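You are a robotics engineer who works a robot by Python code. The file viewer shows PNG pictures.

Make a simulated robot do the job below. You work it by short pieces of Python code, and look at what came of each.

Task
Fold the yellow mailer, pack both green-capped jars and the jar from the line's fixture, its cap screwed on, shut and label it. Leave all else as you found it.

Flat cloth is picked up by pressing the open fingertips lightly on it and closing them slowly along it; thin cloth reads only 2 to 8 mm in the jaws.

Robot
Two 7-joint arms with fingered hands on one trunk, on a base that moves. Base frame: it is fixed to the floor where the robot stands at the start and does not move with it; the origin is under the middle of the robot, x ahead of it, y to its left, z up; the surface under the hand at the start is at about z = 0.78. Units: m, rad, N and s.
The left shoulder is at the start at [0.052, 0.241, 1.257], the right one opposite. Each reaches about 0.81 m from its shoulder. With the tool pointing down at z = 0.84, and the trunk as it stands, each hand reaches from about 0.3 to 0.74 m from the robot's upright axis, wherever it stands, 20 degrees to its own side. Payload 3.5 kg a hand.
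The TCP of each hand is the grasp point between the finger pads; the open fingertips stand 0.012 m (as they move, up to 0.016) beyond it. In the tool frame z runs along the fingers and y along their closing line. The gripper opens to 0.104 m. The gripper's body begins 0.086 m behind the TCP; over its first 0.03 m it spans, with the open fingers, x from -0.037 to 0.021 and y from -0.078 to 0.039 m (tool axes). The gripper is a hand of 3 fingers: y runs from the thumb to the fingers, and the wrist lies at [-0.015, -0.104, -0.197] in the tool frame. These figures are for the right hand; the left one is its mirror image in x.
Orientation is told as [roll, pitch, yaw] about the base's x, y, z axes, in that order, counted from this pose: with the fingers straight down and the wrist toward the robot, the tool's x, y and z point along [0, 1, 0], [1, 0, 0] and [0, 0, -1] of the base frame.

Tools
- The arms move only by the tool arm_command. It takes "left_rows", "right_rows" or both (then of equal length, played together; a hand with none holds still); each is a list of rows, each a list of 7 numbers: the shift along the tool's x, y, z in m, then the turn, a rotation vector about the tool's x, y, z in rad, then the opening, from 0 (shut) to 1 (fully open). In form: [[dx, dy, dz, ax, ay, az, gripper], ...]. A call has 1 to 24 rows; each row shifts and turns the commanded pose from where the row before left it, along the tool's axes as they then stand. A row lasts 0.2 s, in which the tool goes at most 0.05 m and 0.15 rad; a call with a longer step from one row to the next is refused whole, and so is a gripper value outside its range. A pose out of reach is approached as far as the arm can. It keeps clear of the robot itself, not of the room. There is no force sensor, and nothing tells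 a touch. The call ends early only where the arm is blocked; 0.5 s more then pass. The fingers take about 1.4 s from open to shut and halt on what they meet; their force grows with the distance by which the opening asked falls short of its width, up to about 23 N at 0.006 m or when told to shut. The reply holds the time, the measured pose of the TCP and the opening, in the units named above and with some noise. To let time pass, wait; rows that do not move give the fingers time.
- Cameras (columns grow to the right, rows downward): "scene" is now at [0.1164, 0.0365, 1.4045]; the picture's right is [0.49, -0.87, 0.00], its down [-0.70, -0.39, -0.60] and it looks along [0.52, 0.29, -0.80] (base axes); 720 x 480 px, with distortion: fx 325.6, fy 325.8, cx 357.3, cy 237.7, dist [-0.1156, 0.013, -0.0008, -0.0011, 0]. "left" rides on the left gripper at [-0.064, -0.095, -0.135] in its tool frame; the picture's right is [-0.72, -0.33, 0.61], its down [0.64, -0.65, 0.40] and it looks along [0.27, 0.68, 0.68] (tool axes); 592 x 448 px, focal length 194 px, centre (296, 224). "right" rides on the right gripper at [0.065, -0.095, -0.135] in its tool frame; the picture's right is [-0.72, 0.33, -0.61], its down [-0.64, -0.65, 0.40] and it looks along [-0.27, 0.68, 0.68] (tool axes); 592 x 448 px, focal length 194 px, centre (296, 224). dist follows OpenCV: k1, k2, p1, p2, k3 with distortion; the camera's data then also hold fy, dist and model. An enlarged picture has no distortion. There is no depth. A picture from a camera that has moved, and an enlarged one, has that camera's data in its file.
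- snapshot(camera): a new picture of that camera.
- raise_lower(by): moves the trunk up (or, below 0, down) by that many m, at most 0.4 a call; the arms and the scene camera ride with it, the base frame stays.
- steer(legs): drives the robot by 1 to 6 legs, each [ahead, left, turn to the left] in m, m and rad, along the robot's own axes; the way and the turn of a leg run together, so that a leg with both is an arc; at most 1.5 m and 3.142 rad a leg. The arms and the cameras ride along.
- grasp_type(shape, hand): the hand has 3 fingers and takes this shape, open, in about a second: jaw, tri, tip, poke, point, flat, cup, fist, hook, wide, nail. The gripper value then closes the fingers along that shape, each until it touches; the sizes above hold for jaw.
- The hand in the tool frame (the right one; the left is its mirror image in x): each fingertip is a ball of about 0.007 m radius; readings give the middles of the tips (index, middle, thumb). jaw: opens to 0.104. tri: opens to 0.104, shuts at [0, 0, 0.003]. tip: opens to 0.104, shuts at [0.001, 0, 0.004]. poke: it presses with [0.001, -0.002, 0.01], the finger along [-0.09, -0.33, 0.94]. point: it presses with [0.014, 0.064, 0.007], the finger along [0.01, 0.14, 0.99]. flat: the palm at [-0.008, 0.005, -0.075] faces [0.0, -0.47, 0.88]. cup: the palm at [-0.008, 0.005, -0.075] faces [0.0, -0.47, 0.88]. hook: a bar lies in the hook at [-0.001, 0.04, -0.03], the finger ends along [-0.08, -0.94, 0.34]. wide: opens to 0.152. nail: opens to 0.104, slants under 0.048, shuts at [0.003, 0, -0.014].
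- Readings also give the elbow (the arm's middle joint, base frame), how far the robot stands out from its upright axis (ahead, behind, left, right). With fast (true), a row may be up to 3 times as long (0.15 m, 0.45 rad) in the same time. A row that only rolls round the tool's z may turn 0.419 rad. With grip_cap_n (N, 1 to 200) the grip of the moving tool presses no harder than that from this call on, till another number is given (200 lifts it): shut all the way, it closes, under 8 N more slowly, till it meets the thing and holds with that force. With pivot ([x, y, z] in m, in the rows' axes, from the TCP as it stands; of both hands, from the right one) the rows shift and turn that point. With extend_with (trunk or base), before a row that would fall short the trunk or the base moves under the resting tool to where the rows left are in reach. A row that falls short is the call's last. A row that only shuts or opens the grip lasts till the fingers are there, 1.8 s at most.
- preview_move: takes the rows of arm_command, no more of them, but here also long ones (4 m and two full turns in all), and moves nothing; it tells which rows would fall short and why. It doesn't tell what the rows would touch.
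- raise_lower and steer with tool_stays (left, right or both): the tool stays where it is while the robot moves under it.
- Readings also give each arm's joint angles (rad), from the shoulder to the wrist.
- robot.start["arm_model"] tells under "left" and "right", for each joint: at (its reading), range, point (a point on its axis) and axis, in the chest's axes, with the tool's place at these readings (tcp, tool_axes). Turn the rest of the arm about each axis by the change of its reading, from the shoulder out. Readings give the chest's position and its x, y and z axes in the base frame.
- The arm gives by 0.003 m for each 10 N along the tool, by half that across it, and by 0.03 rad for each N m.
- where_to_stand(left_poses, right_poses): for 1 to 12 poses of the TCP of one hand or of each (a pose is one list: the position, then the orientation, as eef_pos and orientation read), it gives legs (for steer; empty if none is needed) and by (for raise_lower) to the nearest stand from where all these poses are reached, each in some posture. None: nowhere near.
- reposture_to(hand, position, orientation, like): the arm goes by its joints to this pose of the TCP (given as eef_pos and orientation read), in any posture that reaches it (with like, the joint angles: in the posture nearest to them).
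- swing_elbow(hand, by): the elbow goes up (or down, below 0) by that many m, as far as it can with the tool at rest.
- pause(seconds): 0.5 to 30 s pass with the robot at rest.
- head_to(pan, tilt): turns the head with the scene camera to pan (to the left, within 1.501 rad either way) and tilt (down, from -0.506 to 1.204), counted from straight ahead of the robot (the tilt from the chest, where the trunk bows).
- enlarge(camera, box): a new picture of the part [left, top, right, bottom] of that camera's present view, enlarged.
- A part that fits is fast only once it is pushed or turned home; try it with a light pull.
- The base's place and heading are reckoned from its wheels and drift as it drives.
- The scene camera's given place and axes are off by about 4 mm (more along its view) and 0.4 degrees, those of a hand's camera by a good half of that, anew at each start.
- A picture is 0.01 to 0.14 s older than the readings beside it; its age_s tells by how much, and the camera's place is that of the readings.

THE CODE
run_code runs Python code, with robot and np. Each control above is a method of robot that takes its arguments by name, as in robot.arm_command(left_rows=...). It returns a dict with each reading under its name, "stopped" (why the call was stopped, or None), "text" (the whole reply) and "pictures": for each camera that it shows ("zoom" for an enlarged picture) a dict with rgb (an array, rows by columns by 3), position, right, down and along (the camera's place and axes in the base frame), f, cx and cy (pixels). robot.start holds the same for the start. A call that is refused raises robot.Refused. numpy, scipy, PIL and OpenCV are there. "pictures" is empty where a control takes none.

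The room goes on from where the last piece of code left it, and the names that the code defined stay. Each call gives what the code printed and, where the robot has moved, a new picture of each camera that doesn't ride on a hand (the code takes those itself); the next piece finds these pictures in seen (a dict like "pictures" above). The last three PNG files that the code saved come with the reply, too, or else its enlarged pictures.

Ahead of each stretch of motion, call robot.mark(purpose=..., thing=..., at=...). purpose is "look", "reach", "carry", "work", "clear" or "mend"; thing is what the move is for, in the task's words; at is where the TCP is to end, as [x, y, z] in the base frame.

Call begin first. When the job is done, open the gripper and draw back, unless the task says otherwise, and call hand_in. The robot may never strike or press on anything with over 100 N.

Request:
begin()

```text
The code runs in /workdir/runs/start0.
time_s: 0.0
left_eef_pos: [0.3169, 0.3389, 0.9265]
left_orientation: [0.0, 0.0, 0.001]
left_opening: 0.1038
left_shape: jaw
left_fingertips: [[-0.0061, 0.058, 0.0026], [0.0112, 0.0592, 0.004], [0.0001, -0.0583, 0.0015]]
left_joint angles: [-0.485, 0.742, 0.314, 2.506, 0.562, -1.283, 0.44]
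left_elbow: [-0.0413, 0.4507, 1.0621]
right_eef_pos: [0.5136, 0.0653, 1.0015]
right_orientation: [0.0, 0.001, -0.001]
right_opening: 0.1038
right_shape: jaw
right_fingertips: [[0.0064, 0.0578, 0.0034], [-0.011, 0.058, 0.0037], [0.0001, -0.0594, 0.0016]]
right_joint angles: [1.415, 0.033, -1.47, 1.494, 0.681, -1.55, 1.424]
right_elbow: [0.3473, -0.2243, 1.1891]
trunk travel left (down, up): [-0.353, 0.401]
robot x, y, heading: [-0.0004, 0.0017, -0.002]
stands out: [0.59, 0.24, 0.527, 0.297]
chest position: [0.032, 0.0004, 1.2585]
chest axes: [[0.996, 0.0, -0.0888], [0.0, 1.0, 0.0], [0.0888, 0.0, 0.996]]
head pan, tilt: [0.51, 0.93]
at 0 s; pictures: scene
```

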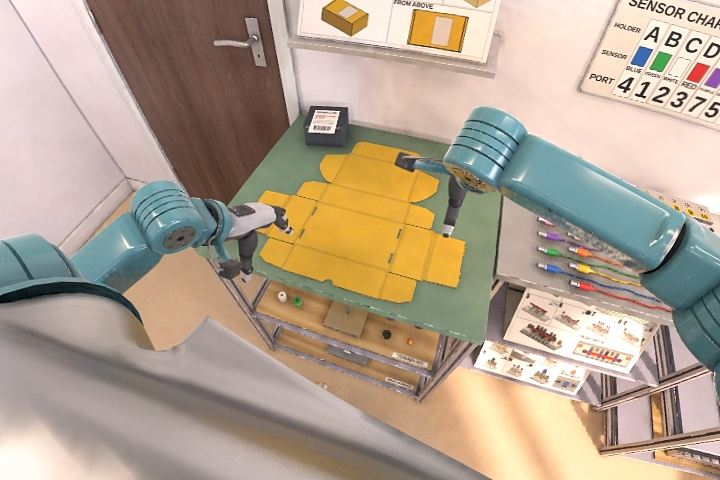

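```python
import json
print(robot.start.keys())
print({k:v for k,v in robot.start.items() if k not in('pictures',)})
p=robot.start['pictures']['scene']
print({k:v for k,v in p.items() if k!='rgb'})
from PIL import Image
def save(pic,name):
    Image.fromarray(np.asarray(pic['rgb']).astype(np.uint8)).save(name)
r=robot.enlarge(camera='scene',box=[230,120,490,320]); save(r['pictures']['zoom'],'a.png'); Z1=r['pictures']['zoom']
print({k:v for k,v in Z1.items() if k!='rgb'}, Z1['rgb'].shape)
r=robot.enlarge(camera='scene',box=[280,0,520,160]); save(r['pictures']['zoom'],'b.png')
r=robot.enlarge(camera='scene',box=[240,260,460,410]); save(r['pictures']['zoom'],'c.png')
```

```text
dict_keys(['stopped', 'text', 'time_s', 'left_eef_pos', 'left_orientation', 'left_opening', 'left_shape', 'left_fingertips', 'left_joint angles', 'left_elbow', 'right_eef_pos', 'right_orientation', 'right_opening', 'right_shape', 'right_fingertips', 'right_joint angles', 'right_elbow', 'trunk travel left (down, up)', 'robot x, y, heading', 'stands out', 'chest position', 'chest axes', 'head pan, tilt', 'pictures', 'arm_model'])
{'stopped': None, 'text': 'time_s: 0.0\nleft_eef_pos: [0.3169, 0.3389, 0.9265]\nleft_orientation: [0.0, 0.0, 0.001]\nleft_opening: 0.1038\nleft_shape: jaw\nleft_fingertips: [[-0.0061, 0.058, 0.0026], [0.0112, 0.0592, 0.004], [0.0001, -0.0583, 0.0015]]\nleft_joint angles: [-0.485, 0.742, 0.314, 2.506, 0.562, -1.283, 0.44]\nleft_elbow: [-0.0413, 0.4507, 1.0621]\nright_eef_pos: [0.5136, 0.0653, 1.0015]\nright_orientation: [0.0, 0.001, -0.001]\nright_opening: 0.1038\nright_shape: jaw\nright_fingertips: [[0.0064, 0.0578, 0.0034], [-0.011, 0.058, 0.0037], [0.0001, -0.0594, 0.0016]]\nright_joint angles: [1.415, 0.033, -1.47, 1.494, 0.681, -1.55, 1.424]\nright_elbow: [0.3473, -0.2243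, 1.1891]\ntrunk travel left (down, up): [-0.353, 0.401]\nrobot x, y, heading: [-0.0004, 0.0017, -0.002]\nstands out: [0.59, 0.24, 0.527, 0.297]\nchest position: [0.032, 0.0004, 1.2585]\nchest axes: [[0.996, 0.0, -0.0888], [0.0, 1.0, 0.0], [0.0888, 0.0, 0.996]]\nhead pan, tilt: [0.51, 0.93]', 'time_s': 0.0, 'left_eef_pos': [0.3169, 0.3389, 0.9265], 'left_orientation': [0.0, 0.0, 0.001], 'left_opening': 0.1038, 'left_shape': 'jaw', 'left_fingertips': [[-0.0061, 0.058, 0.0026], [0.0112, 0.0592, 0.004], [0.0001, -0.0583, 0.0015]], 'left_joint angles': [-0.485, 0.742, 0.314, 2.506, 0.562, -1.283, 0.44], 'left_elbow': [-0.0413, 0.4507, 1.0621], 'right_eef_pos': [0.5136, 0.0653, 1.0015], 'right_orientation': [0.0, 0.001, -0.001], 'right_opening': 0.1038, 'right_shape': 'jaw', 'right_fingertips': [[0.0064, 0.0578, 0.0034], [-0.011, 0.058, 0.0037], [0.0001, -0.0594, 0.0016]], 'right_joint angles': [1.415, 0.033, -1.47, 1.494, 0.681, -1.55, 1.424], 'right_elbow': [0.3473, -0.2243, 1.1891], 'trunk travel left (down, up)': [-0.353, 0.401], 'robot x, y, heading': [-0.0004, 0.0017, -0.002], 'stands out': [0.59, 0.24, 0.527, 0.297], 'chest position': [0.032, 0.0004, 1.2585], 'chest axes': [[0.996, 0.0, -0.0888], [0.0, 1.0, 0.0], [0.0888, 0.0, 0.996]], 'head pan, tilt': [0.51, 0.93], 'arm_model': {'left': {'at': [-0.4852, 0.74107, 0.31433, 2.50577, 0.562, -1.28299, 0.43895], 'range': [[-1.15192, 2.96706], [-0.40143, 2.56563], [-2.56563, 2.56563], [0.03491, 2.51327], [-2.86234, 2.86234], [-2.00713, 2.00713], [-3.00197, 3.00197]], 'point': [[0.02, 0.1735, 0.0], [0.02, 0.2405, 0.0], [-0.0111, 0.3016, -0.0591], [-0.0568, 0.4507, -0.2043], [0.0333, 0.4311, -0.1883], [0.1913, 0.354, -0.118], [0.2281, 0.354, -0.1588]], 'axis': [[0.0, -1.0, 0.0], [0.8846, 0.0, -0.4664], [0.3441, -0.675, 0.6526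], [-0.0259, -0.7016, -0.7121], [-0.8343, 0.4076, -0.3713], [-0.3154, -0.9052, -0.285], [-0.6704, 0.0, 0.742]], 'slides': [False, False, False, False, False, False, False], 'tcp': [0.3128, 0.3389, -0.3052], 'tool_axes': [[0.0, 1.0, 0.0], [0.996, 0.0, 0.0889], [0.0889, 0.0, -0.996]]}, 'right': {'at': [1.41546, 0.03281, -1.46974, 1.4947, 0.68033, -1.55038, 1.42384], 'range': [[-1.15192, 2.96706], [-0.40143, 2.56563], [-2.56563, 2.56563], [0.03491, 2.51327], [-2.86234, 2.86234], [-2.00713, 2.00713], [-3.00197, 3.00197]], 'point': [[0.02, -0.1735, 0.0], [0.02, -0.2405, 0.0], [0.1093, -0.2435, -0.014], [0.3192, -0.2218, -0.0439], [0.3583, -0.1368, -0.0412], [0.3815, 0.0504, -0.0256], [0.4184, 0.0503, -0.0664]], 'axis': [[0.0, -1.0, 0.0], [-0.1547, 0.0, -0.988], [0.9874, -0.0328, -0.1546], [0.1507, -0.1008, 0.9834], [0.1227, 0.989, 0.0826], [0.7342, -0.1465, 0.6629], [0.6701, -0.0006, -0.7423]], 'slides': [False, False, False, False, False, False, False], 'tcp': [0.503, 0.0654, -0.2128], 'tool_axes': [[0.0004, 1.0, -0.0004], [0.9961, -0.0004, 0.0884], [0.0884, -0.0004, -0.9961]]}}}
{'position': array([0.1164, 0.0365, 1.4045]), 'right': array([ 0.4882, -0.8728,  0.    ]), 'down': array([-0.6994, -0.3912, -0.5982]), 'along': array([ 0.5221,  0.292 , -0.8014]), 'f': 325.6, 'cx': 357.3, 'cy': 237.7, 'fy': 325.8, 'dist': array([-0.1156,  0.013 , -0.0008, -0.0011,  0.    ]), 'model': 'radial', 'age_s': 0.019}
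{'position': array([0.1164, 0.0365, 1.4045]), 'right': array([ 0.4882, -0.8728,  0.    ]), 'down': array([-0.6994, -0.3912, -0.5982]), 'along': array([ 0.5221,  0.292 , -0.8014]), 'f': 759.9, 'cx': 352.5, 'cy': 284.4, 'age_s': 0.019} (482, 720, 3)
at 0 s; pictures: a.png, b.png, c.png
```

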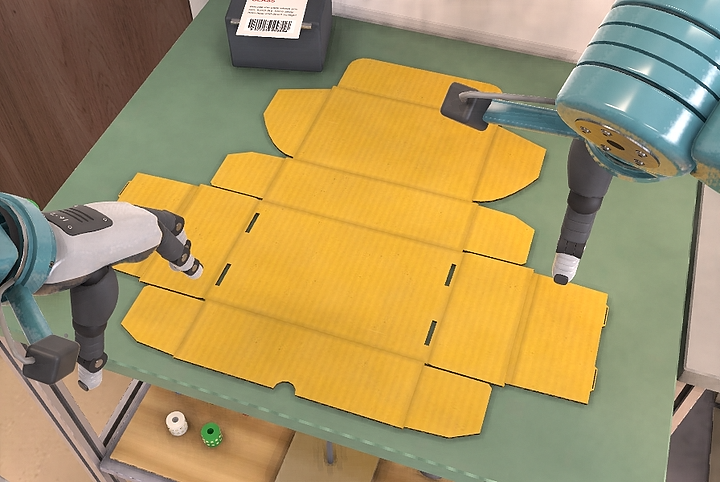

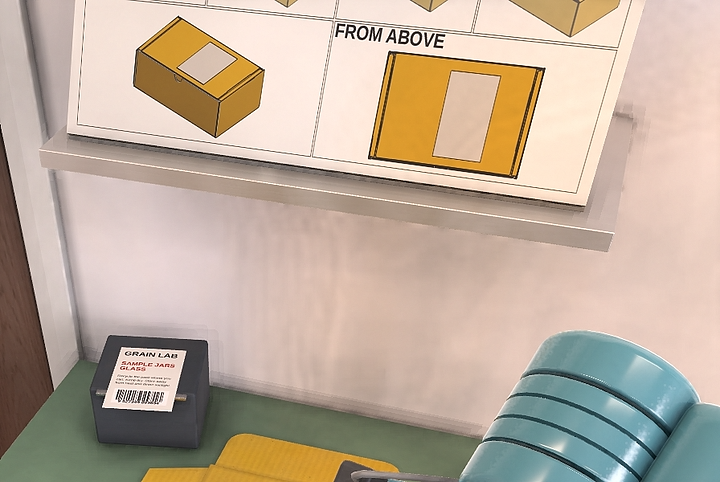

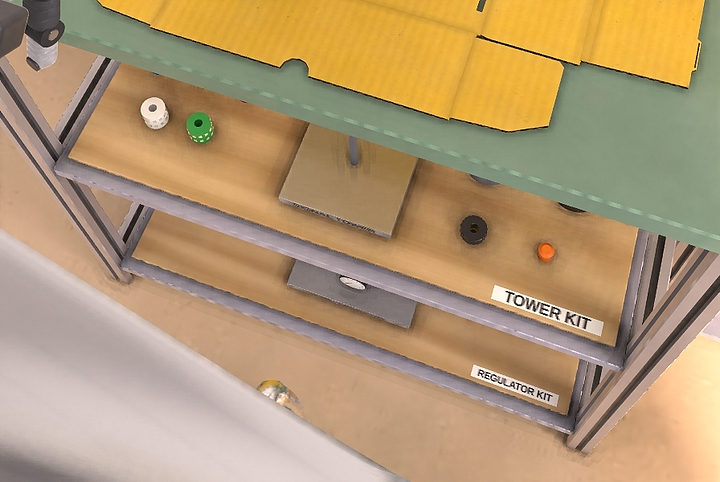

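```python
robot.mark(purpose='look',thing='folding instructions poster',at=[0.3169,0.3389,0.9265])
r=robot.head_to(pan=0.45,tilt=0.25)
S_post=robot.snapshot(camera='scene')['pictures']['scene']; save(S_post,'a.png')
print(r['text'])
```

```text
time_s: 1.4
left_eef_pos: [0.3169, 0.3389, 0.9265]
left_orientation: [0.0, 0.0, 0.001]
left_opening: 0.1038
left_shape: jaw
left_fingertips: [[-0.0061, 0.058, 0.0026], [0.0112, 0.0592, 0.004], [0.0001, -0.0583, 0.0015]]
left_joint angles: [-0.485, 0.742, 0.314, 2.506, 0.562, -1.283, 0.44]
left_elbow: [-0.0413, 0.4507, 1.0621]
right_eef_pos: [0.5136, 0.0653, 1.0015]
right_orientation: [0.0, 0.001, -0.001]
right_opening: 0.1038
right_shape: jaw
right_fingertips: [[0.0064, 0.0578, 0.0034], [-0.011, 0.058, 0.0037], [0.0001, -0.0594, 0.0016]]
right_joint angles: [1.415, 0.033, -1.47, 1.494, 0.681, -1.55, 1.424]
right_elbow: [0.3473, -0.2243, 1.1891]
trunk travel left (down, up): [-0.353, 0.401]
robot x, y, heading: [-0.0004, 0.0017, -0.002]
stands out: [0.59, 0.24, 0.527, 0.297]
chest position: [0.032, 0.0004, 1.2585]
chest axes: [[0.996, 0.0, -0.0888], [0.0, 1.0, 0.0], [0.0888, 0.0, 0.996]]
head pan, tilt: [0.449, 0.251]
at 1 s; pictures: scene, a.png
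```

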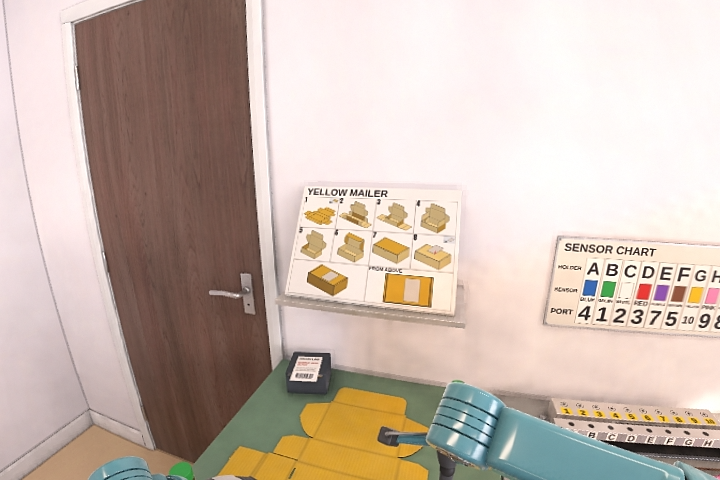

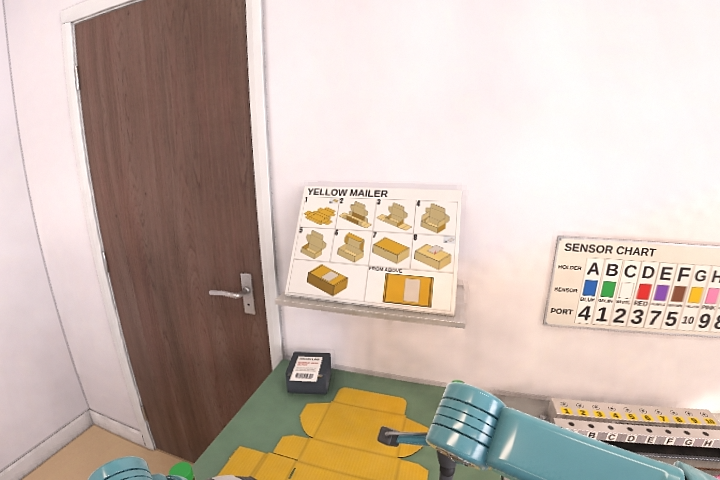

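```python
def zoom(box,name,cam='scene'):
    r=robot.enlarge(camera=cam,box=box); z=r['pictures']['zoom']; save(z,name); return z
zoom([290,180,380,240],'a.png');zoom([370,190,470,275],'b.png');zoom([282,222,382,305],'c.png')
```

```text
at 1 s; pictures: a.png, b.png, c.png
```

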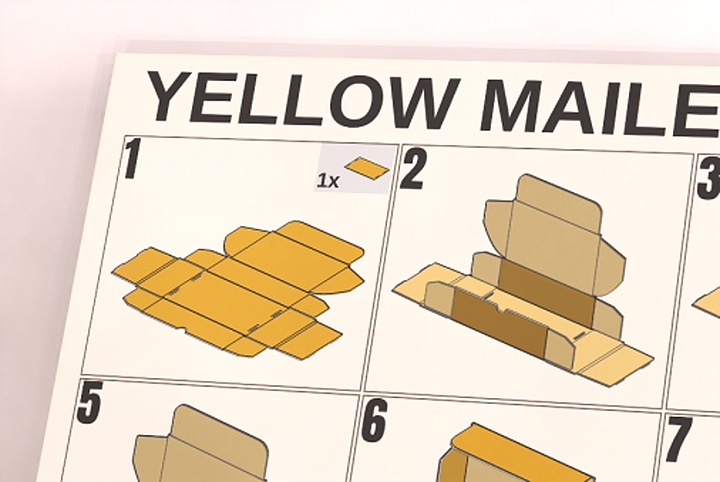

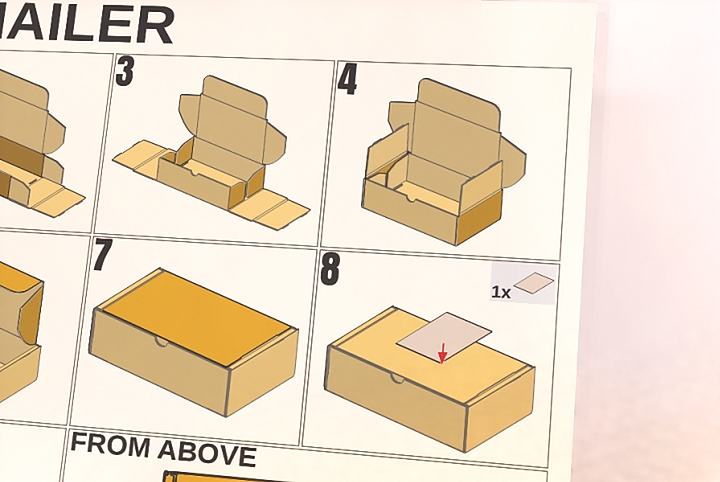

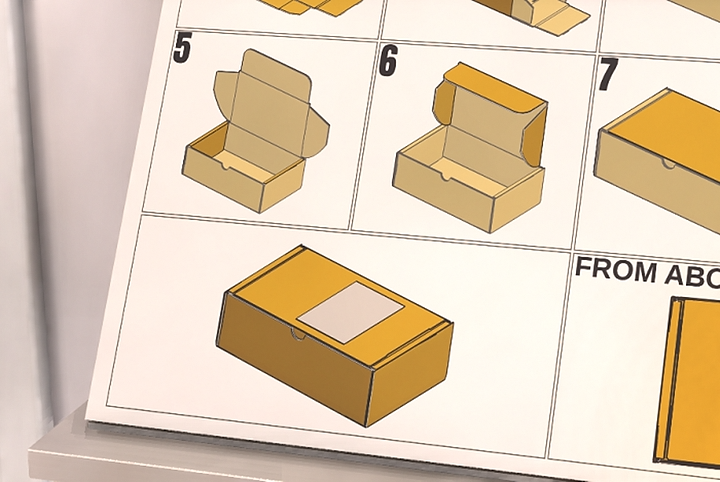

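```python
Zabove=zoom([365,260,455,320],'a.png')
robot.mark(purpose='look',thing="the line's fixture and jars",at=[0.5136,0.0653,1.0015])
r=robot.head_to(pan=-0.75,tilt=0.6)
S_r=robot.snapshot(camera='scene')['pictures']['scene']
```

```text
at 3 s; pictures: scene, a.png
```

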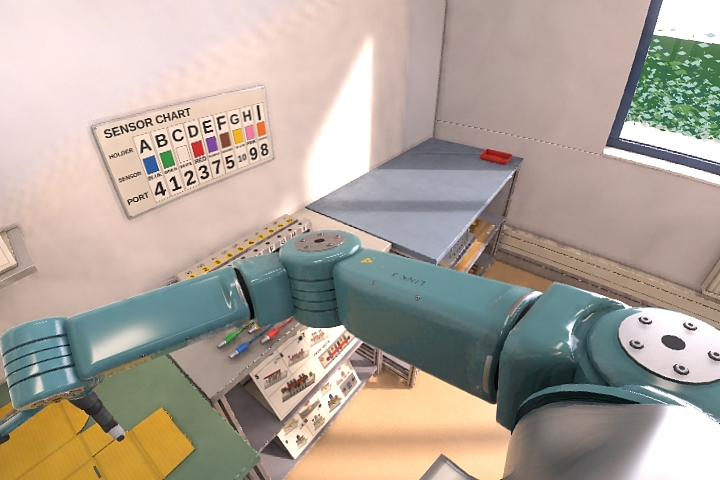

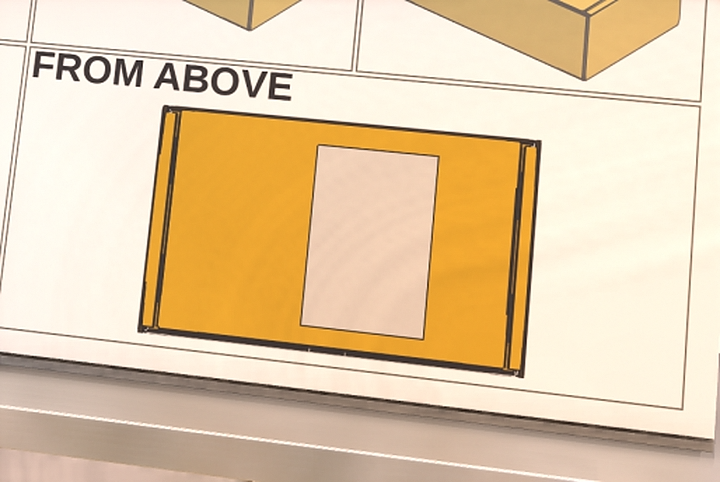

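```python
r=robot.head_to(pan=-1.5,tilt=0.35)
S_r2=robot.snapshot(camera='scene')['pictures']['scene']; save(S_r2,'a.png')
r=robot.head_to(pan=1.5,tilt=0.45)
S_l2=robot.snapshot(camera='scene')['pictures']['scene']
```

```text
at 8 s; pictures: scene, a.png
```

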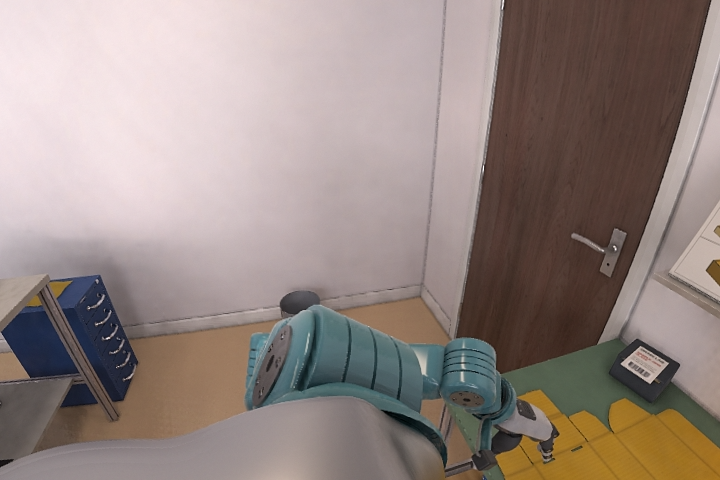

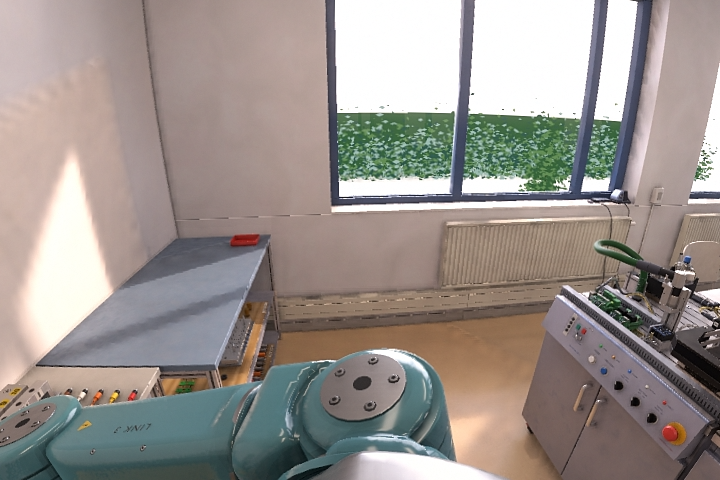

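```python
robot.mark(purpose='look',thing="the yellow mailer",at=[0.3169,0.3389,0.9265])
r=robot.head_to(pan=0.3,tilt=0.85)
S0=robot.snapshot(camera='scene')['pictures']['scene']
L0=robot.snapshot(camera='left')['pictures']['left']; save(L0,'a.png')
R0=robot.snapshot(camera='right')['pictures']['right']; save(R0,'b.png')
for q in (S0,L0,R0): print({k:v for k,v in q.items() if k!='rgb'})
```

```text
{'position': array([0.1268, 0.0235, 1.4107]), 'right': array([ 0.297 , -0.9549,  0.    ]), 'down': array([-0.7167, -0.2229, -0.6608]), 'along': array([ 0.631 ,  0.1963, -0.7505]), 'f': 325.6, 'cx': 357.3, 'cy': 237.7, 'fy': 325.8, 'dist': array([-0.1156,  0.013 , -0.0008, -0.0011,  0.    ]), 'model': 'radial', 'age_s': 0.044}
{'position': array([0.2203, 0.274 , 1.0622]), 'right': array([-0.3268, -0.7186, -0.6139]), 'down': array([-0.6516,  0.6418, -0.4043]), 'along': array([ 0.6845,  0.2679, -0.678 ]), 'f': 193.9, 'cx': 296.0, 'cy': 224.0, 'age_s': 0.043}
{'position': array([0.4194, 0.1309, 1.1363]), 'right': array([ 0.326 , -0.7196,  0.6131]), 'down': array([-0.653 , -0.6404, -0.4045]), 'along': array([ 0.6837, -0.2685, -0.6786]), 'f': 193.9, 'cx': 296.0, 'cy': 224.0, 'age_s': 0.046}
at 10 s; pictures: scene, a.png, b.png
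```

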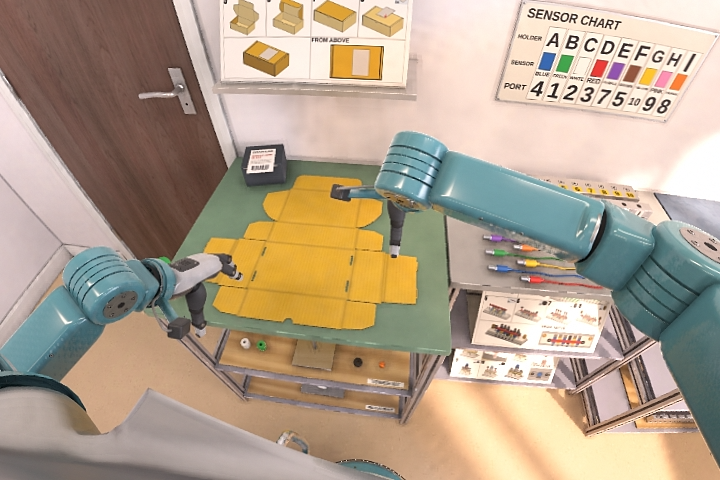

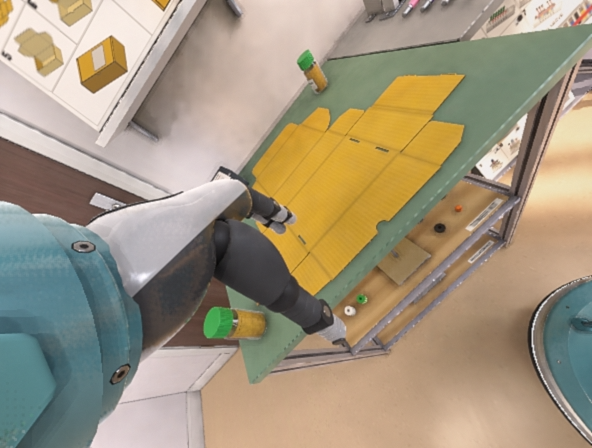

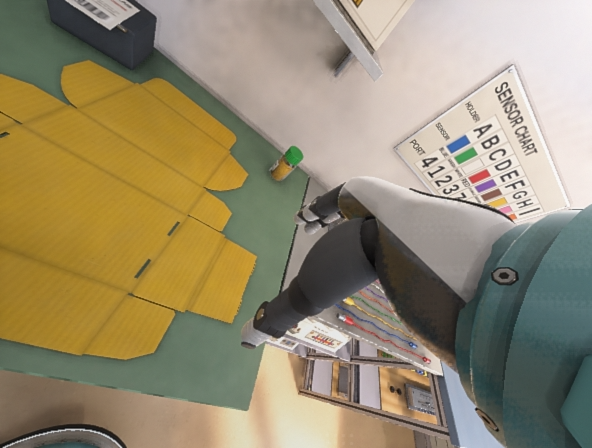

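```python
import cv2
from scipy.spatial.transform import Rotation as Rot
np.set_printoptions(precision=4,suppress=True,linewidth=150)
def proj(pic,P):
    P=np.atleast_2d(np.asarray(P,float))-np.asarray(pic['position'])
    x=P@np.asarray(pic['right']);y=P@np.asarray(pic['down']);z=P@np.asarray(pic['along'])
    x=x/z;y=y/z
    if 'dist' in pic and pic['dist'] is not None:
        k1,k2,p1,p2,k3=pic['dist'];r2=x*x+y*y
        g=1+k1*r2+k2*r2**2+k3*r2**3
        x,y=x*g+2*p1*x*y+p2*(r2+2*x*x), y*g+p1*(r2+2*y*y)+2*p2*x*y
    u=pic['f']*x+pic['cx'];v=pic.get('fy',pic['f'])*y+pic['cy']
    u=np.where(z>0,u,-1e4)
    return np.stack([u,v],-1)
def ray(pic,u,v):
    x=(u-pic['cx'])/pic['f'];y=(v-pic['cy'])/pic.get('fy',pic['f'])
    if 'dist' in pic and pic['dist'] is not None:
        K=np.array([[pic['f'],0,pic['cx']],[0,pic.get('fy',pic['f']),pic['cy']],[0,0,1]])
        x,y=cv2.undistortPointsIter(np.array([[[u,v]]],float),K,np.array(pic['dist']),None,None,(3,50,1e-9))[0,0]
    d=x*np.asarray(pic['right'])+y*np.asarray(pic['down'])+np.asarray(pic['along'])
    return np.asarray(pic['position']),d/np.linalg.norm(d)
def onz(pic,u,v,z):
    o,d=ray(pic,u,v);return o+d*(z-o[2])/d[2]
def tri(*obs):
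    A=np.zeros((3,3));b=np.zeros(3);rs=[]
    for pic,u,v in obs:
        o,d=ray(pic,u,v);M=np.eye(3)-np.outer(d,d);A+=M;b+=M@o;rs.append((o,M))
    X=np.linalg.solve(A,b);return X,[round(float(np.linalg.norm(M@(X-o))),4) for o,M in rs]
def ortho(pic,z,x0,x1,y0,y1,res=0.001,grid=0.05):
    xs=np.arange(x1,x0,-res);ys=np.arange(y1,y0,-res)
    X,Y=np.meshgrid(xs,ys,indexing='ij')
    uv=proj(pic,np.stack([X.ravel(),Y.ravel(),np.full(X.size,z)],-1)).reshape(*X.shape,2).astype(np.float32)
    im=cv2.remap(np.ascontiguousarray(pic['rgb']).astype(np.uint8),uv[...,0],uv[...,1],cv2.INTER_CUBIC)
    if grid:
        for x in np.arange(np.ceil(x0/grid)*grid,x1,grid):
            i=int(round((x1-x)/res));cv2.line(im,(0,i),(12,i),(255,0,0),1);cv2.putText(im,'%.2f'%x,(14,i+4),0,0.35,(255,0,0),1)
            for y in np.arange(np.ceil(y0/grid)*grid,y1,grid):
                j=int(round((y1-y)/res));cv2.drawMarker(im,(j,i),(255,0,0),0,5,1)
        for y in np.arange(np.ceil(y0/grid)*grid,y1,grid):
            j=int(round((y1-y)/res));cv2.putText(im,'%.2f'%y,(j-14,12),0,0.35,(255,0,0),1)
    return im
Z2=zoom([190,160,430,340],'c.png')
Image.fromarray(ortho(Z2,0.78,0.28,0.95,-0.25,0.6,0.0008)).save('a.png')
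Image.fromarray(ortho(R0,0.78,0.28,0.95,-0.25,0.6,0.0008)).save('b.png')
Image.fromarray(ortho(Z1,0.78,0.28,0.95,-0.25,0.6,0.0008)).save('c.png')
```

```text
at 10 s; pictures: a.png, b.png, c.png
```

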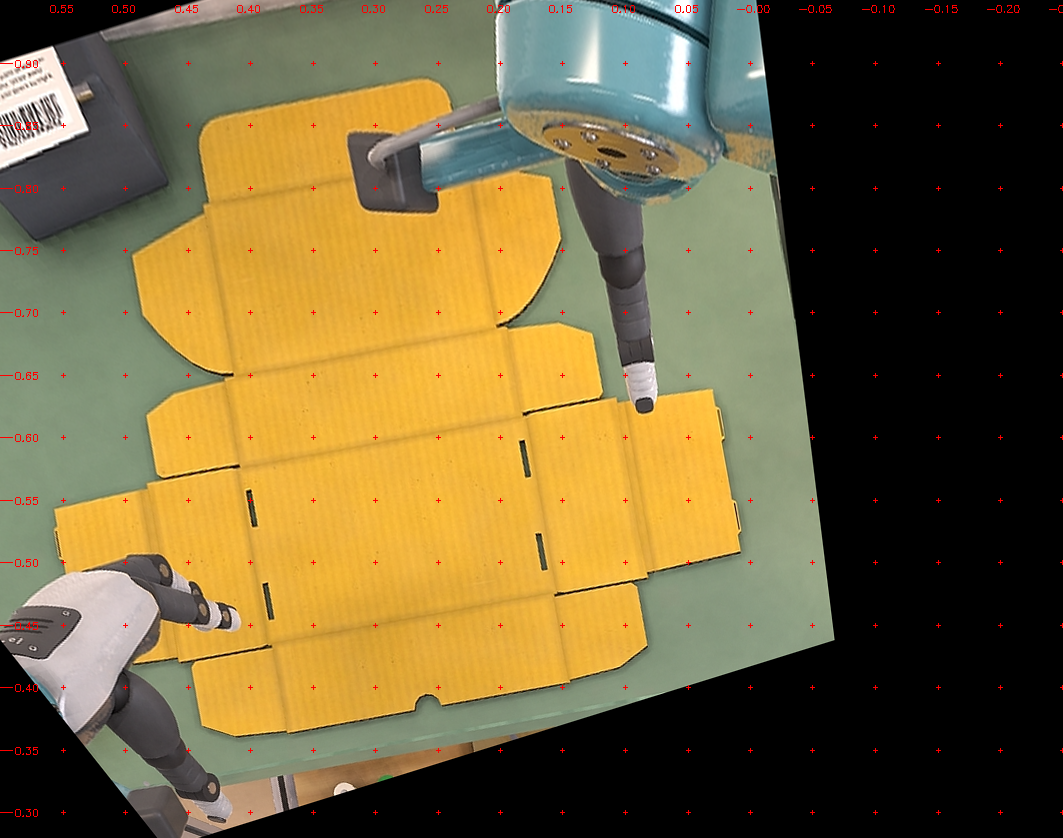

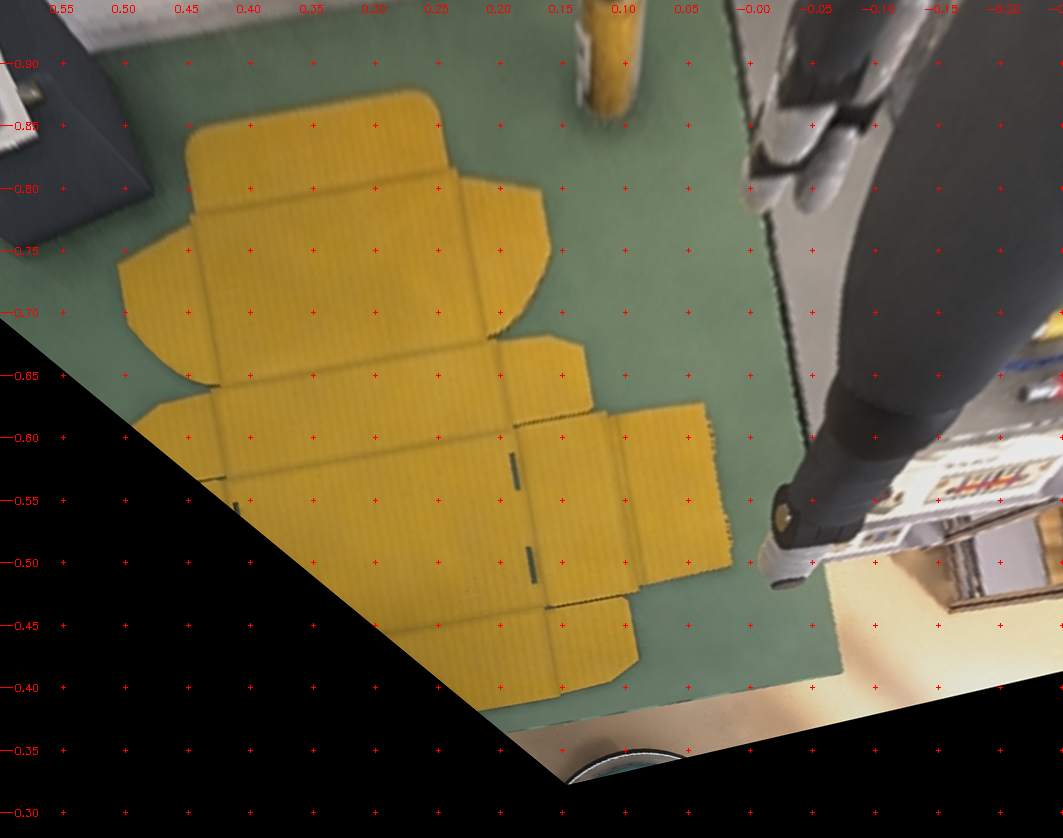

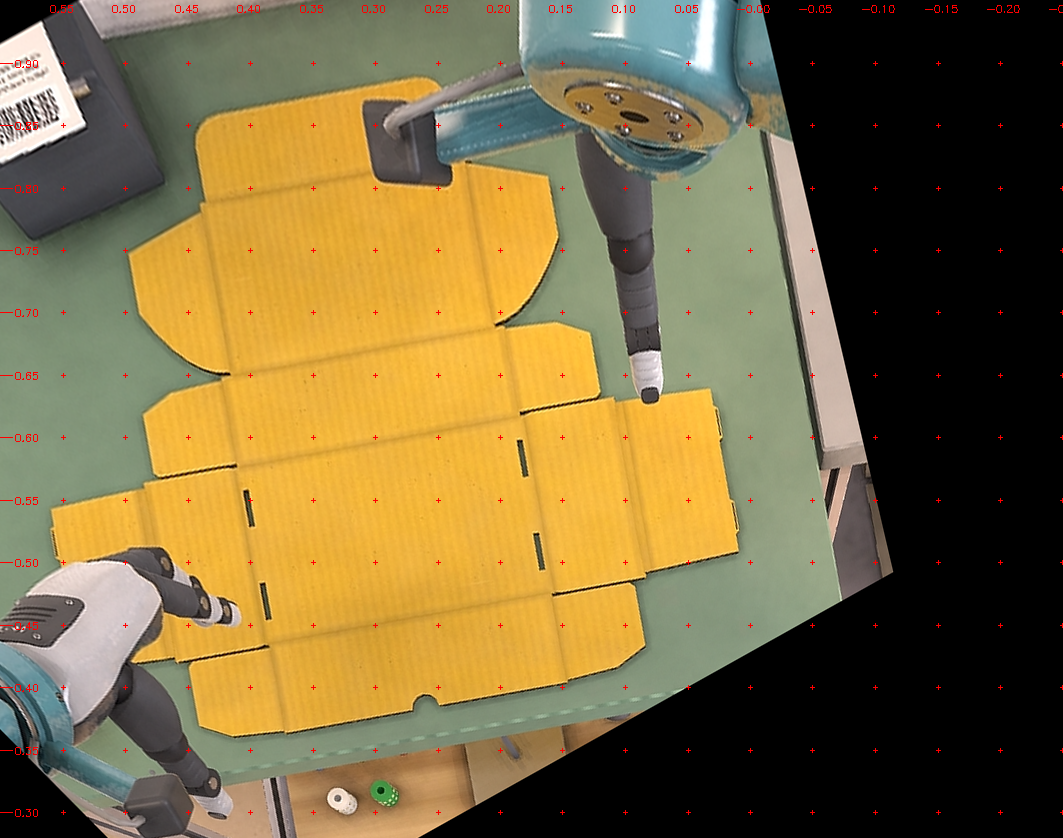

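```python
def zoomat(cam,pic,P,half,name=None):
    u,v=proj(pic,P)[0]
    H,W=pic['rgb'].shape[:2]
    hw=half;hh=half*H/W
    u=min(max(u,hw),W-hw);v=min(max(v,hh),H-hh)
    z=robot.enlarge(camera=cam,box=[float(u-hw),float(v-hh),float(u+hw),float(v+hh)])['pictures']['zoom']
    if name: save(z,name)
    return z
ZL=zoomat('left',L0,[0.54,0.17,0.78],70)
ZR=zoomat('right',R0,[0.54,0.14,0.78],110)
ZS=zoomat('scene',S0,[0.54,0.15,0.78],60)
ims=[ortho(z,0.78,0.38,0.72,0.0,0.3,0.0005) for z in (ZL,ZR,ZS)]
for im,n in zip(ims,'abc'): Image.fromarray(im).save(n+'.png')
print(ZL['rgb'].shape,ZR['f'])
```

```text
(448, 592, 3) 521.8
at 10 s; pictures: a.png, b.png, c.png
```

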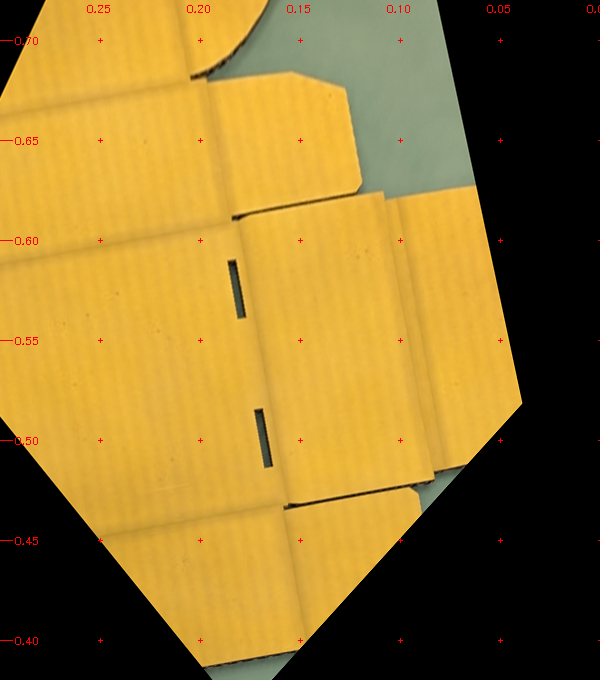

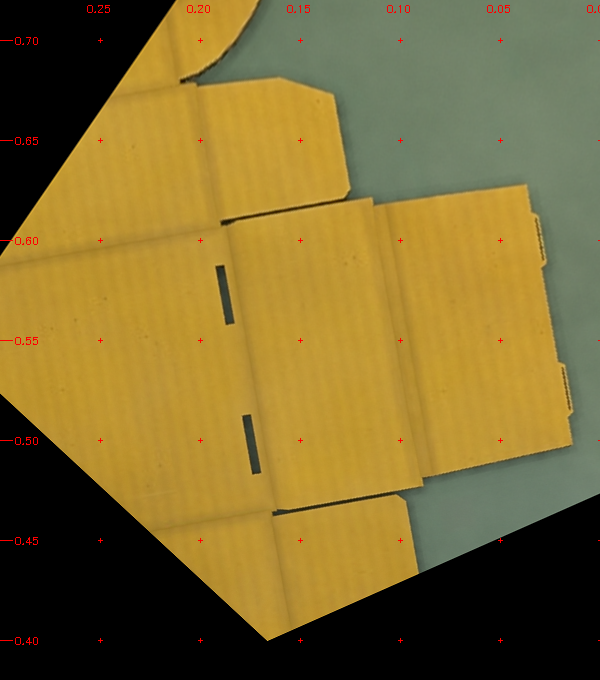

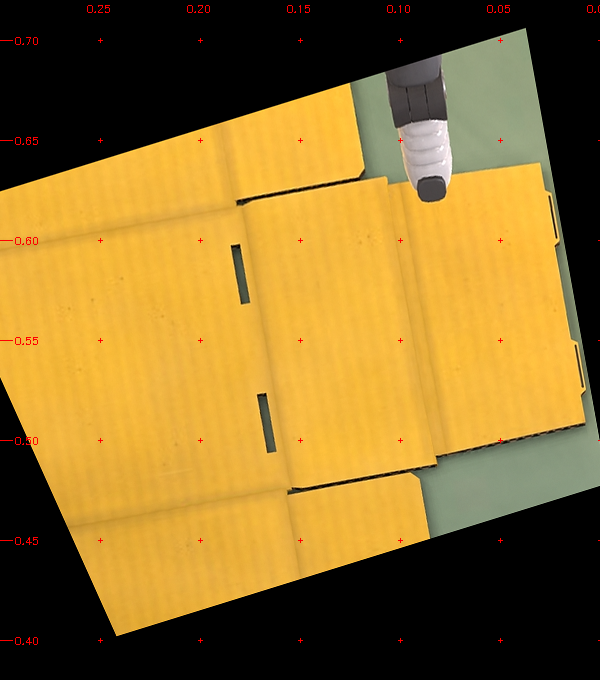

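```python
zf=zoom([240,400,420,480],'a.png')
zj=zoom([190,270,370,400],'b.png','left')
zj2=zoom([230,130,390,250],'c.png','right')
print(onz(S0,292,440,0.0),onz(S0,370,462,0.3))
```

```text
[0.244  0.3235 0.    ] [0.2333 0.017  0.3   ]
at 10 s; pictures: a.png, b.png, c.png
```

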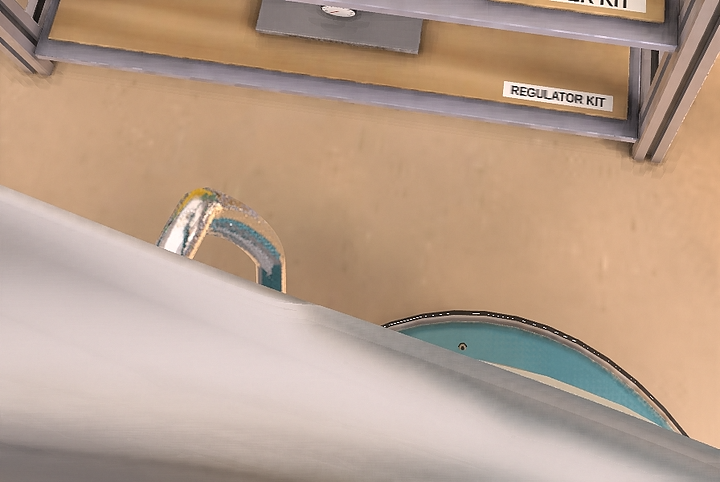

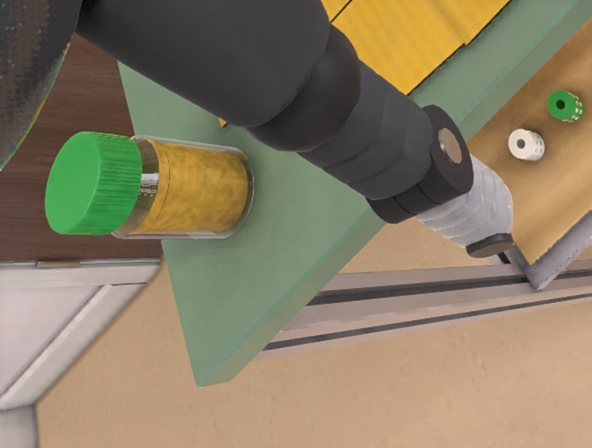

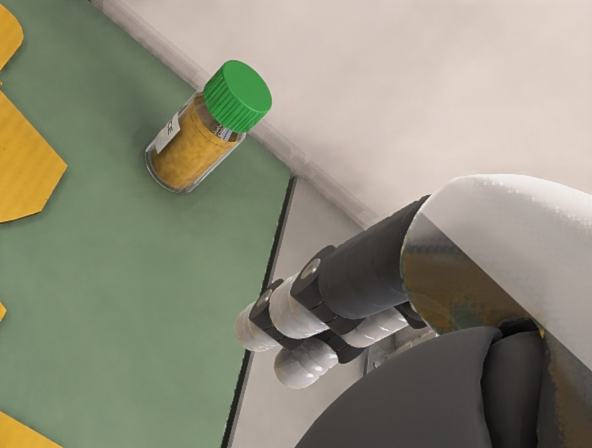

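```python
print('loop if on the floor, in left cam:',proj(L0,[0.244,0.3235,0]))
print('loop tri',tri((robot.start['pictures']['scene'],322,382),(S0,290,430)))
# left jar
print('Ljar top',tri((zj,78,182),(S_post,181,468)))
for z in (0.78,): print('Ljar base',onz(zj,225,191,z),onz(zj,226,146,z),onz(zj,224,237,z))
print('Rjar top',tri((zj2,245,87),(L0,304,57)), 'base',onz(zj2,174,166,0.78),onz(L0,321,86,0.78))
# table corners
print('FL',onz(zj,197,386,0.78),'FR',onz(R0,248,409,0.78),'BR',onz(zj2,293,177,0.78),'BL',onz(S0,237,159,0.78))
R0m=np.array([[0,1,0],[1,0,0],[0,0,-1.]])
def rpy2R(o): return Rot.from_euler('xyz',o).as_matrix()@R0m
def R2rpy(R): return Rot.from_matrix(R@R0m.T).as_euler('xyz')
AM=robot.start['arm_model']
def fk(h,q,full=False):
    m=AM[h];R=np.eye(3);t=np.zeros(3);axs=[];pts=[]
    for i in range(7):
        a=np.array(m['axis'][i]);a=a/np.linalg.norm(a);p=np.array(m['point'][i])
        axs.append(R@a);pts.append(R@p+t)
        Ri=Rot.from_rotvec(a*(q[i]-m['at'][i])).as_matrix()
        t=t+R@(p-Ri@p);R=R@Ri
    P=R@np.array(m['tcp'])+t;T=R@np.array(m['tool_axes']).T
    return (P,T,np.array(axs),np.array(pts)) if full else (P,T)
st=robot.start
C=np.array(st['chest axes']).T;cp=np.array(st['chest position'])
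for h in('left','right'):
    P,T=fk(h,st[h+'_joint angles']);print(C@P+cp,st[h+'_eef_pos'],C@T)
```

```text
loop if on the floor, in left cam: [[453.4594 339.3003]]
loop tri (array([0.1636, 0.103 , 1.0641]), [0.0005, 0.0005])
Ljar top (array([0.3976, 0.5823, 0.8452]), [0.0071, 0.0071])
Ljar base [0.3701 0.5459 0.78  ] [0.393  0.5383 0.78  ] [0.3484 0.553  0.78  ]
Rjar top (array([0.865 , 0.1119, 0.8784]), [0.0029, 0.0029]) base [0.879  0.1118 0.78  ] [0.8853 0.1048 0.78  ]
FL [0.2932 0.5897 0.78  ] FR [ 0.4135 -0.0746  0.78  ] BR [0.9895 0.0231 0.78  ] BL [0.8738 0.6803 0.78  ]
[0.3165 0.3392 0.9269] [0.3169, 0.3389, 0.9265] [[ 0.      0.9999  0.0002]
 [ 1.     -0.     -0.    ]
 [-0.      0.0002 -0.9999]]
[0.5141 0.0656 1.0015] [0.5136, 0.0653, 1.0015] [[ 0.001   1.     -0.0016]
 [ 1.     -0.0011 -0.0004]
 [-0.0004 -0.0016 -1.    ]]
at 10 s; pictures: none, as the robot has not moved
```

```python
from scipy.optimize import least_squares
D2R=np.pi/180
def Rz(a): return Rot.from_euler('z',a).as_matrix()
def Ry(a): return Rot.from_euler('y',a).as_matrix()
def Rx(a): return Rot.from_euler('x',a).as_matrix()
def HR(yaw,tilt=0,side=0):
    # hand orientation in a local frame, degrees. tilt>0: tool z leans toward the fingers' side (+y tool); side: lean about the closing line
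    return Rz(yaw*D2R)@Rx(side*D2R)@Ry(-tilt*D2R)@R0m
def _rod(a,th):
    K=np.array([[0,-a[2],a[1]],[a[2],0,-a[0]],[-a[1],a[0],0]]);return np.eye(3)+np.sin(th)*K+(1-np.cos(th))*K@K
AMn={h:dict(ax=[np.array(a)/np.linalg.norm(a) for a in AM[h]['axis']],pt=np.array(AM[h]['point']),at=np.array(AM[h]['at']),rg=np.array(AM[h]['range']),tcp=np.array(AM[h]['tcp']),T=Rot.from_matrix(np.array(AM[h]['tool_axes']).T).as_matrix()) for h in AM}
def fk(h,q):
    m=AMn[h];R=np.eye(3);t=np.zeros(3);axs=[];pts=[]
    for i in range(7):
        a=m['ax'][i];p=m['pt'][i];axs.append(R@a);pts.append(R@p+t)
        Ri=_rod(a,q[i]-m['at'][i]);t=t+R@(p-Ri@p);R=R@Ri
    return R@m['tcp']+t,R@m['T'],np.array(axs),np.array(pts)
def ik(h,P,R,q0,it=60,k0=0.05):
    rg=AMn[h]['rg'];q=np.array(q0,float);mid=rg.mean(1);hw=(rg[:,1]-rg[:,0])/2
    for k in range(it):
        p,T,ax,pt=fk(h,q)
        e=np.r_[P-p,0.25*Rot.from_matrix(R@T.T).as_rotvec()]
        J=np.vstack([np.cross(ax,p-pt).T,0.25*ax.T])
        Ji=J.T@np.linalg.inv(J@J.T+1e-4*np.eye(6))
        dq=Ji@e
        if k<it-8:
            s=(q-mid)/hw; dq+=(np.eye(7)-Ji@J)@(-k0*4*s**5)
        n=np.abs(dq).max()
        if n>0.3:dq*=0.3/n
        q=np.clip(q+dq,rg[:,0],rg[:,1])
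    p,T,ax,pt=fk(h,q)
    err=np.linalg.norm(np.r_[P-p,0.25*Rot.from_matrix(R@T.T).as_rotvec()])
    return q,err,np.minimum(q-rg[:,0],rg[:,1]-q).min(),pt
QS={'left':[np.array([0.3,0.7,0.3,1.8,0.3,-1.0,0.4]),np.array([0.6,1.0,-0.8,1.6,0.6,-0.5,0.0]),np.array([0.6,1.0,0.8,1.6,-0.6,-0.5,0.0])]}
print(AMn['left']['ax'],AMn['right']['ax'],sep='\n')
C0=np.array(st['chest axes']).T
def reach(h,Pb,Rb,D=0.47,dz=0,q0=None):
    P=np.array([D+Pb[0],Pb[1],0.78+Pb[2]])-np.array([0.032,0,1.2585+dz])
    q,err,mg,pt=ik(h,C0.T@P,C0.T@Rb,q0 if q0 is not None else st[h+'_joint angles'])
    return q,round(err,4),round(mg,2),(C0@pt[3]+[0.032,0,1.2585+dz])
tests=[('right',[-0.13,-0.03,0.01],HR(0,15)),('right',[-0.02,-0.03,0.05],HR(0,15)),('left',[0,0.06,0.01],HR(-70,0)),('left',[0,0.06,0.01],HR(-90,0)),
('right',[0.26,-0.135,0.01],HR(0,0)),('right',[0.26,-0.135,0.01],HR(0,-15)),('right',[0.0,-0.135,0.2],HR(0,0)),('right',[0,-0.25,0.01],HR(90,15)),('right',[0,-0.25,0.01],HR(60,15)),('right',[0,-0.08,0.04],HR(90,0)),('right',[0,-0.08,0.04],HR(90,-30)),('right',[0,-0.08,0.04],HR(-90,0)),('right',[0.317,-0.236,0.08],HR(0,30))]
for D in(0.47,0.52):
  for t in tests: print(D,t[0],t[1],*reach(*t,D=D))
```

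```text
[array([ 0., -1.,  0.]), array([ 0.8846,  0.    , -0.4664]), array([ 0.3441, -0.675 ,  0.6526]), array([-0.0259, -0.7016, -0.7121]), array([-0.8343,  0.4076, -0.3713]), array([-0.3154, -0.9052, -0.285 ]), array([-0.6704,  0.    ,  0.742 ])]
[array([ 0., -1.,  0.]), array([-0.1547,  0.    , -0.988 ]), array([ 0.9874, -0.0328, -0.1546]), array([ 0.1507, -0.1008,  0.9834]), array([0.1227, 0.989 , 0.0826]), array([ 0.7342, -0.1465,  0.6629]), array([ 0.6701, -0.0006, -0.7423])]
0.47 right [-0.13, -0.03, 0.01] [ 0.2333  0.3268 -1.2641  1.8955 -0.6433 -1.3806  1.3499] 0.0 0.62 [ 0.1029 -0.3114  0.9666]
0.47 right [-0.02, -0.03, 0.05] [ 0.634   0.3256 -1.3274  1.7808 -0.2805 -1.3869  1.3838] 0.0 0.62 [ 0.2106 -0.3106  1.0084]
0.47 left [0, 0.06, 0.01] [ 0.6826  0.379  -0.9258  1.3712  1.0502 -0.9574 -0.6342] 0.0 0.78 [0.2278 0.3308 1.0271]
0.47 left [0, 0.06, 0.01] [ 0.8001  0.3244 -0.9806  1.1679  1.3238 -1.0858 -1.1026] 0.0 0.73 [0.2557 0.314  1.0448]
0.47 right [0.26, -0.135, 0.01] [ 1.2804  0.0319 -2.1454  0.3932  1.3736 -0.3933  0.8592] 0.0576 0.36 [ 0.3269 -0.226   1.1303]
0.47 right [0.26, -0.135, 0.01] [ 1.1987  0.057  -1.6546  0.3881  1.2709 -0.7668  0.5144] 0.1205 0.35 [ 0.322  -0.2291  1.1199]
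0.47 right [0.0, -0.135, 0.2] [ 1.36    0.7228 -1.5116  2.1131  0.6688 -1.4554  1.4237] 0.0 0.4 [ 0.2867 -0.4185  1.186 ]
0.47 right [0, -0.25, 0.01] [ 1.0579  0.7004 -1.5924  0.8425 -0.5859  1.0875  1.1462] 0.0 0.81 [ 0.2569 -0.4129  1.1152]
0.47 right [0, -0.25, 0.01] [ 1.0821  0.9421 -1.777   1.3425 -0.2631  0.4024  1.2604] 0.0 0.79 [ 0.2164 -0.4679  1.1425]
0.47 right [0, -0.08, 0.04] [ 0.9897  0.4831 -1.2845  1.2899  1.5715 -0.9544 -1.0227] 0.0 0.88 [ 0.2764 -0.3562  1.0893]
0.47 right [0, -0.08, 0.04] [ 1.1582  0.2354 -1.4953  1.197   1.1983 -1.2542 -0.5978] 0.0 0.64 [ 0.316  -0.2829  1.1144]
0.47 right [0, -0.08, 0.04] [ 1.0341 -0.0504 -1.3991  0.9842  0.6064 -1.9422  2.5779] 0.0 0.06 [ 0.2978 -0.197   1.0852]
0.47 right [0.317, -0.236, 0.08] [ 1.1526  0.2142 -1.5736  0.4097 -0.2163 -0.206   1.7896] 0.052 0.37 [ 0.3149 -0.2765  1.1106]
0.52 right [-0.13, -0.03, 0.01] [ 0.403   0.322  -1.2952  1.8001 -0.4985 -1.3538  1.3912] 0.0 0.65 [ 0.1505 -0.3097  0.9787]
0.52 right [-0.02, -0.03, 0.05] [ 0.7499  0.2932 -1.3344  1.6204 -0.1801 -1.2836  1.3927] 0.0 0.69 [ 0.2395 -0.3009  1.0266]
0.52 left [0, 0.06, 0.01] [ 0.8083  0.2704 -0.9183  1.0798  1.164  -0.9469 -0.8101] 0.0 0.67 [0.2606 0.2991 1.045 ]
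0.52 left [0, 0.06, 0.01] [ 0.9313  0.1669 -0.9391  0.7798  1.3944 -1.114  -1.3228] 0.0 0.57 [0.2881 0.2678 1.0689]
0.52 right [0.26, -0.135, 0.01] [ 1.3044  0.0251 -2.2454  0.3708  1.4393 -0.3361  0.8885] 0.097 0.32 [ 0.3289 -0.2256  1.1348]
0.52 right [0.26, -0.135, 0.01] [ 1.1855  0.0456 -1.6465  0.3483  1.2512 -0.7672  0.4984] 0.1745 0.31 [ 0.3201 -0.2256  1.1166]
0.52 right [0.0, -0.135, 0.2] [ 1.3526  0.6618 -1.457   1.9071  0.7008 -1.374   1.2914] 0.0 0.61 [ 0.2964 -0.4033  1.1826]
0.52 right [0, -0.25, 0.01] [ 1.1043  0.4631 -1.6062  0.391  -0.5316  1.283   1.0601] 0.011 0.36 [ 0.2916 -0.3495  1.1068]
0.52 right [0, -0.25, 0.01] [ 1.0964  0.7975 -1.725   1.0773 -0.3164  0.5421  1.332 ] 0.0 0.84 [ 0.2449 -0.4365  1.1296]
0.52 right [0, -0.08, 0.04] [ 1.0286  0.3188 -1.175   0.9489  1.6067 -1.0607 -1.2257] 0.0 0.72 [ 0.2964 -0.3099  1.0918]
0.52 right [0, -0.08, 0.04] [ 1.1855  0.0812 -1.4267  0.8222  1.2444 -1.2422 -0.8384] 0.0 0.48 [ 0.3233 -0.2366  1.1221]
0.52 right [0, -0.08, 0.04] [ 1.1072 -0.2522 -1.3143  0.486   0.5119 -1.7366  2.3596] 0.0 0.15 [ 0.2985 -0.1383  1.1133]
0.52 right [0.317, -0.236, 0.08] [ 1.081   0.0124  0.1662  0.2459  1.7653  0.0082 -1.9252] 0.0797 0.21 [ 0.3199 -0.249   1.1156]
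at 10 s; pictures: none, as the robot has not moved
```

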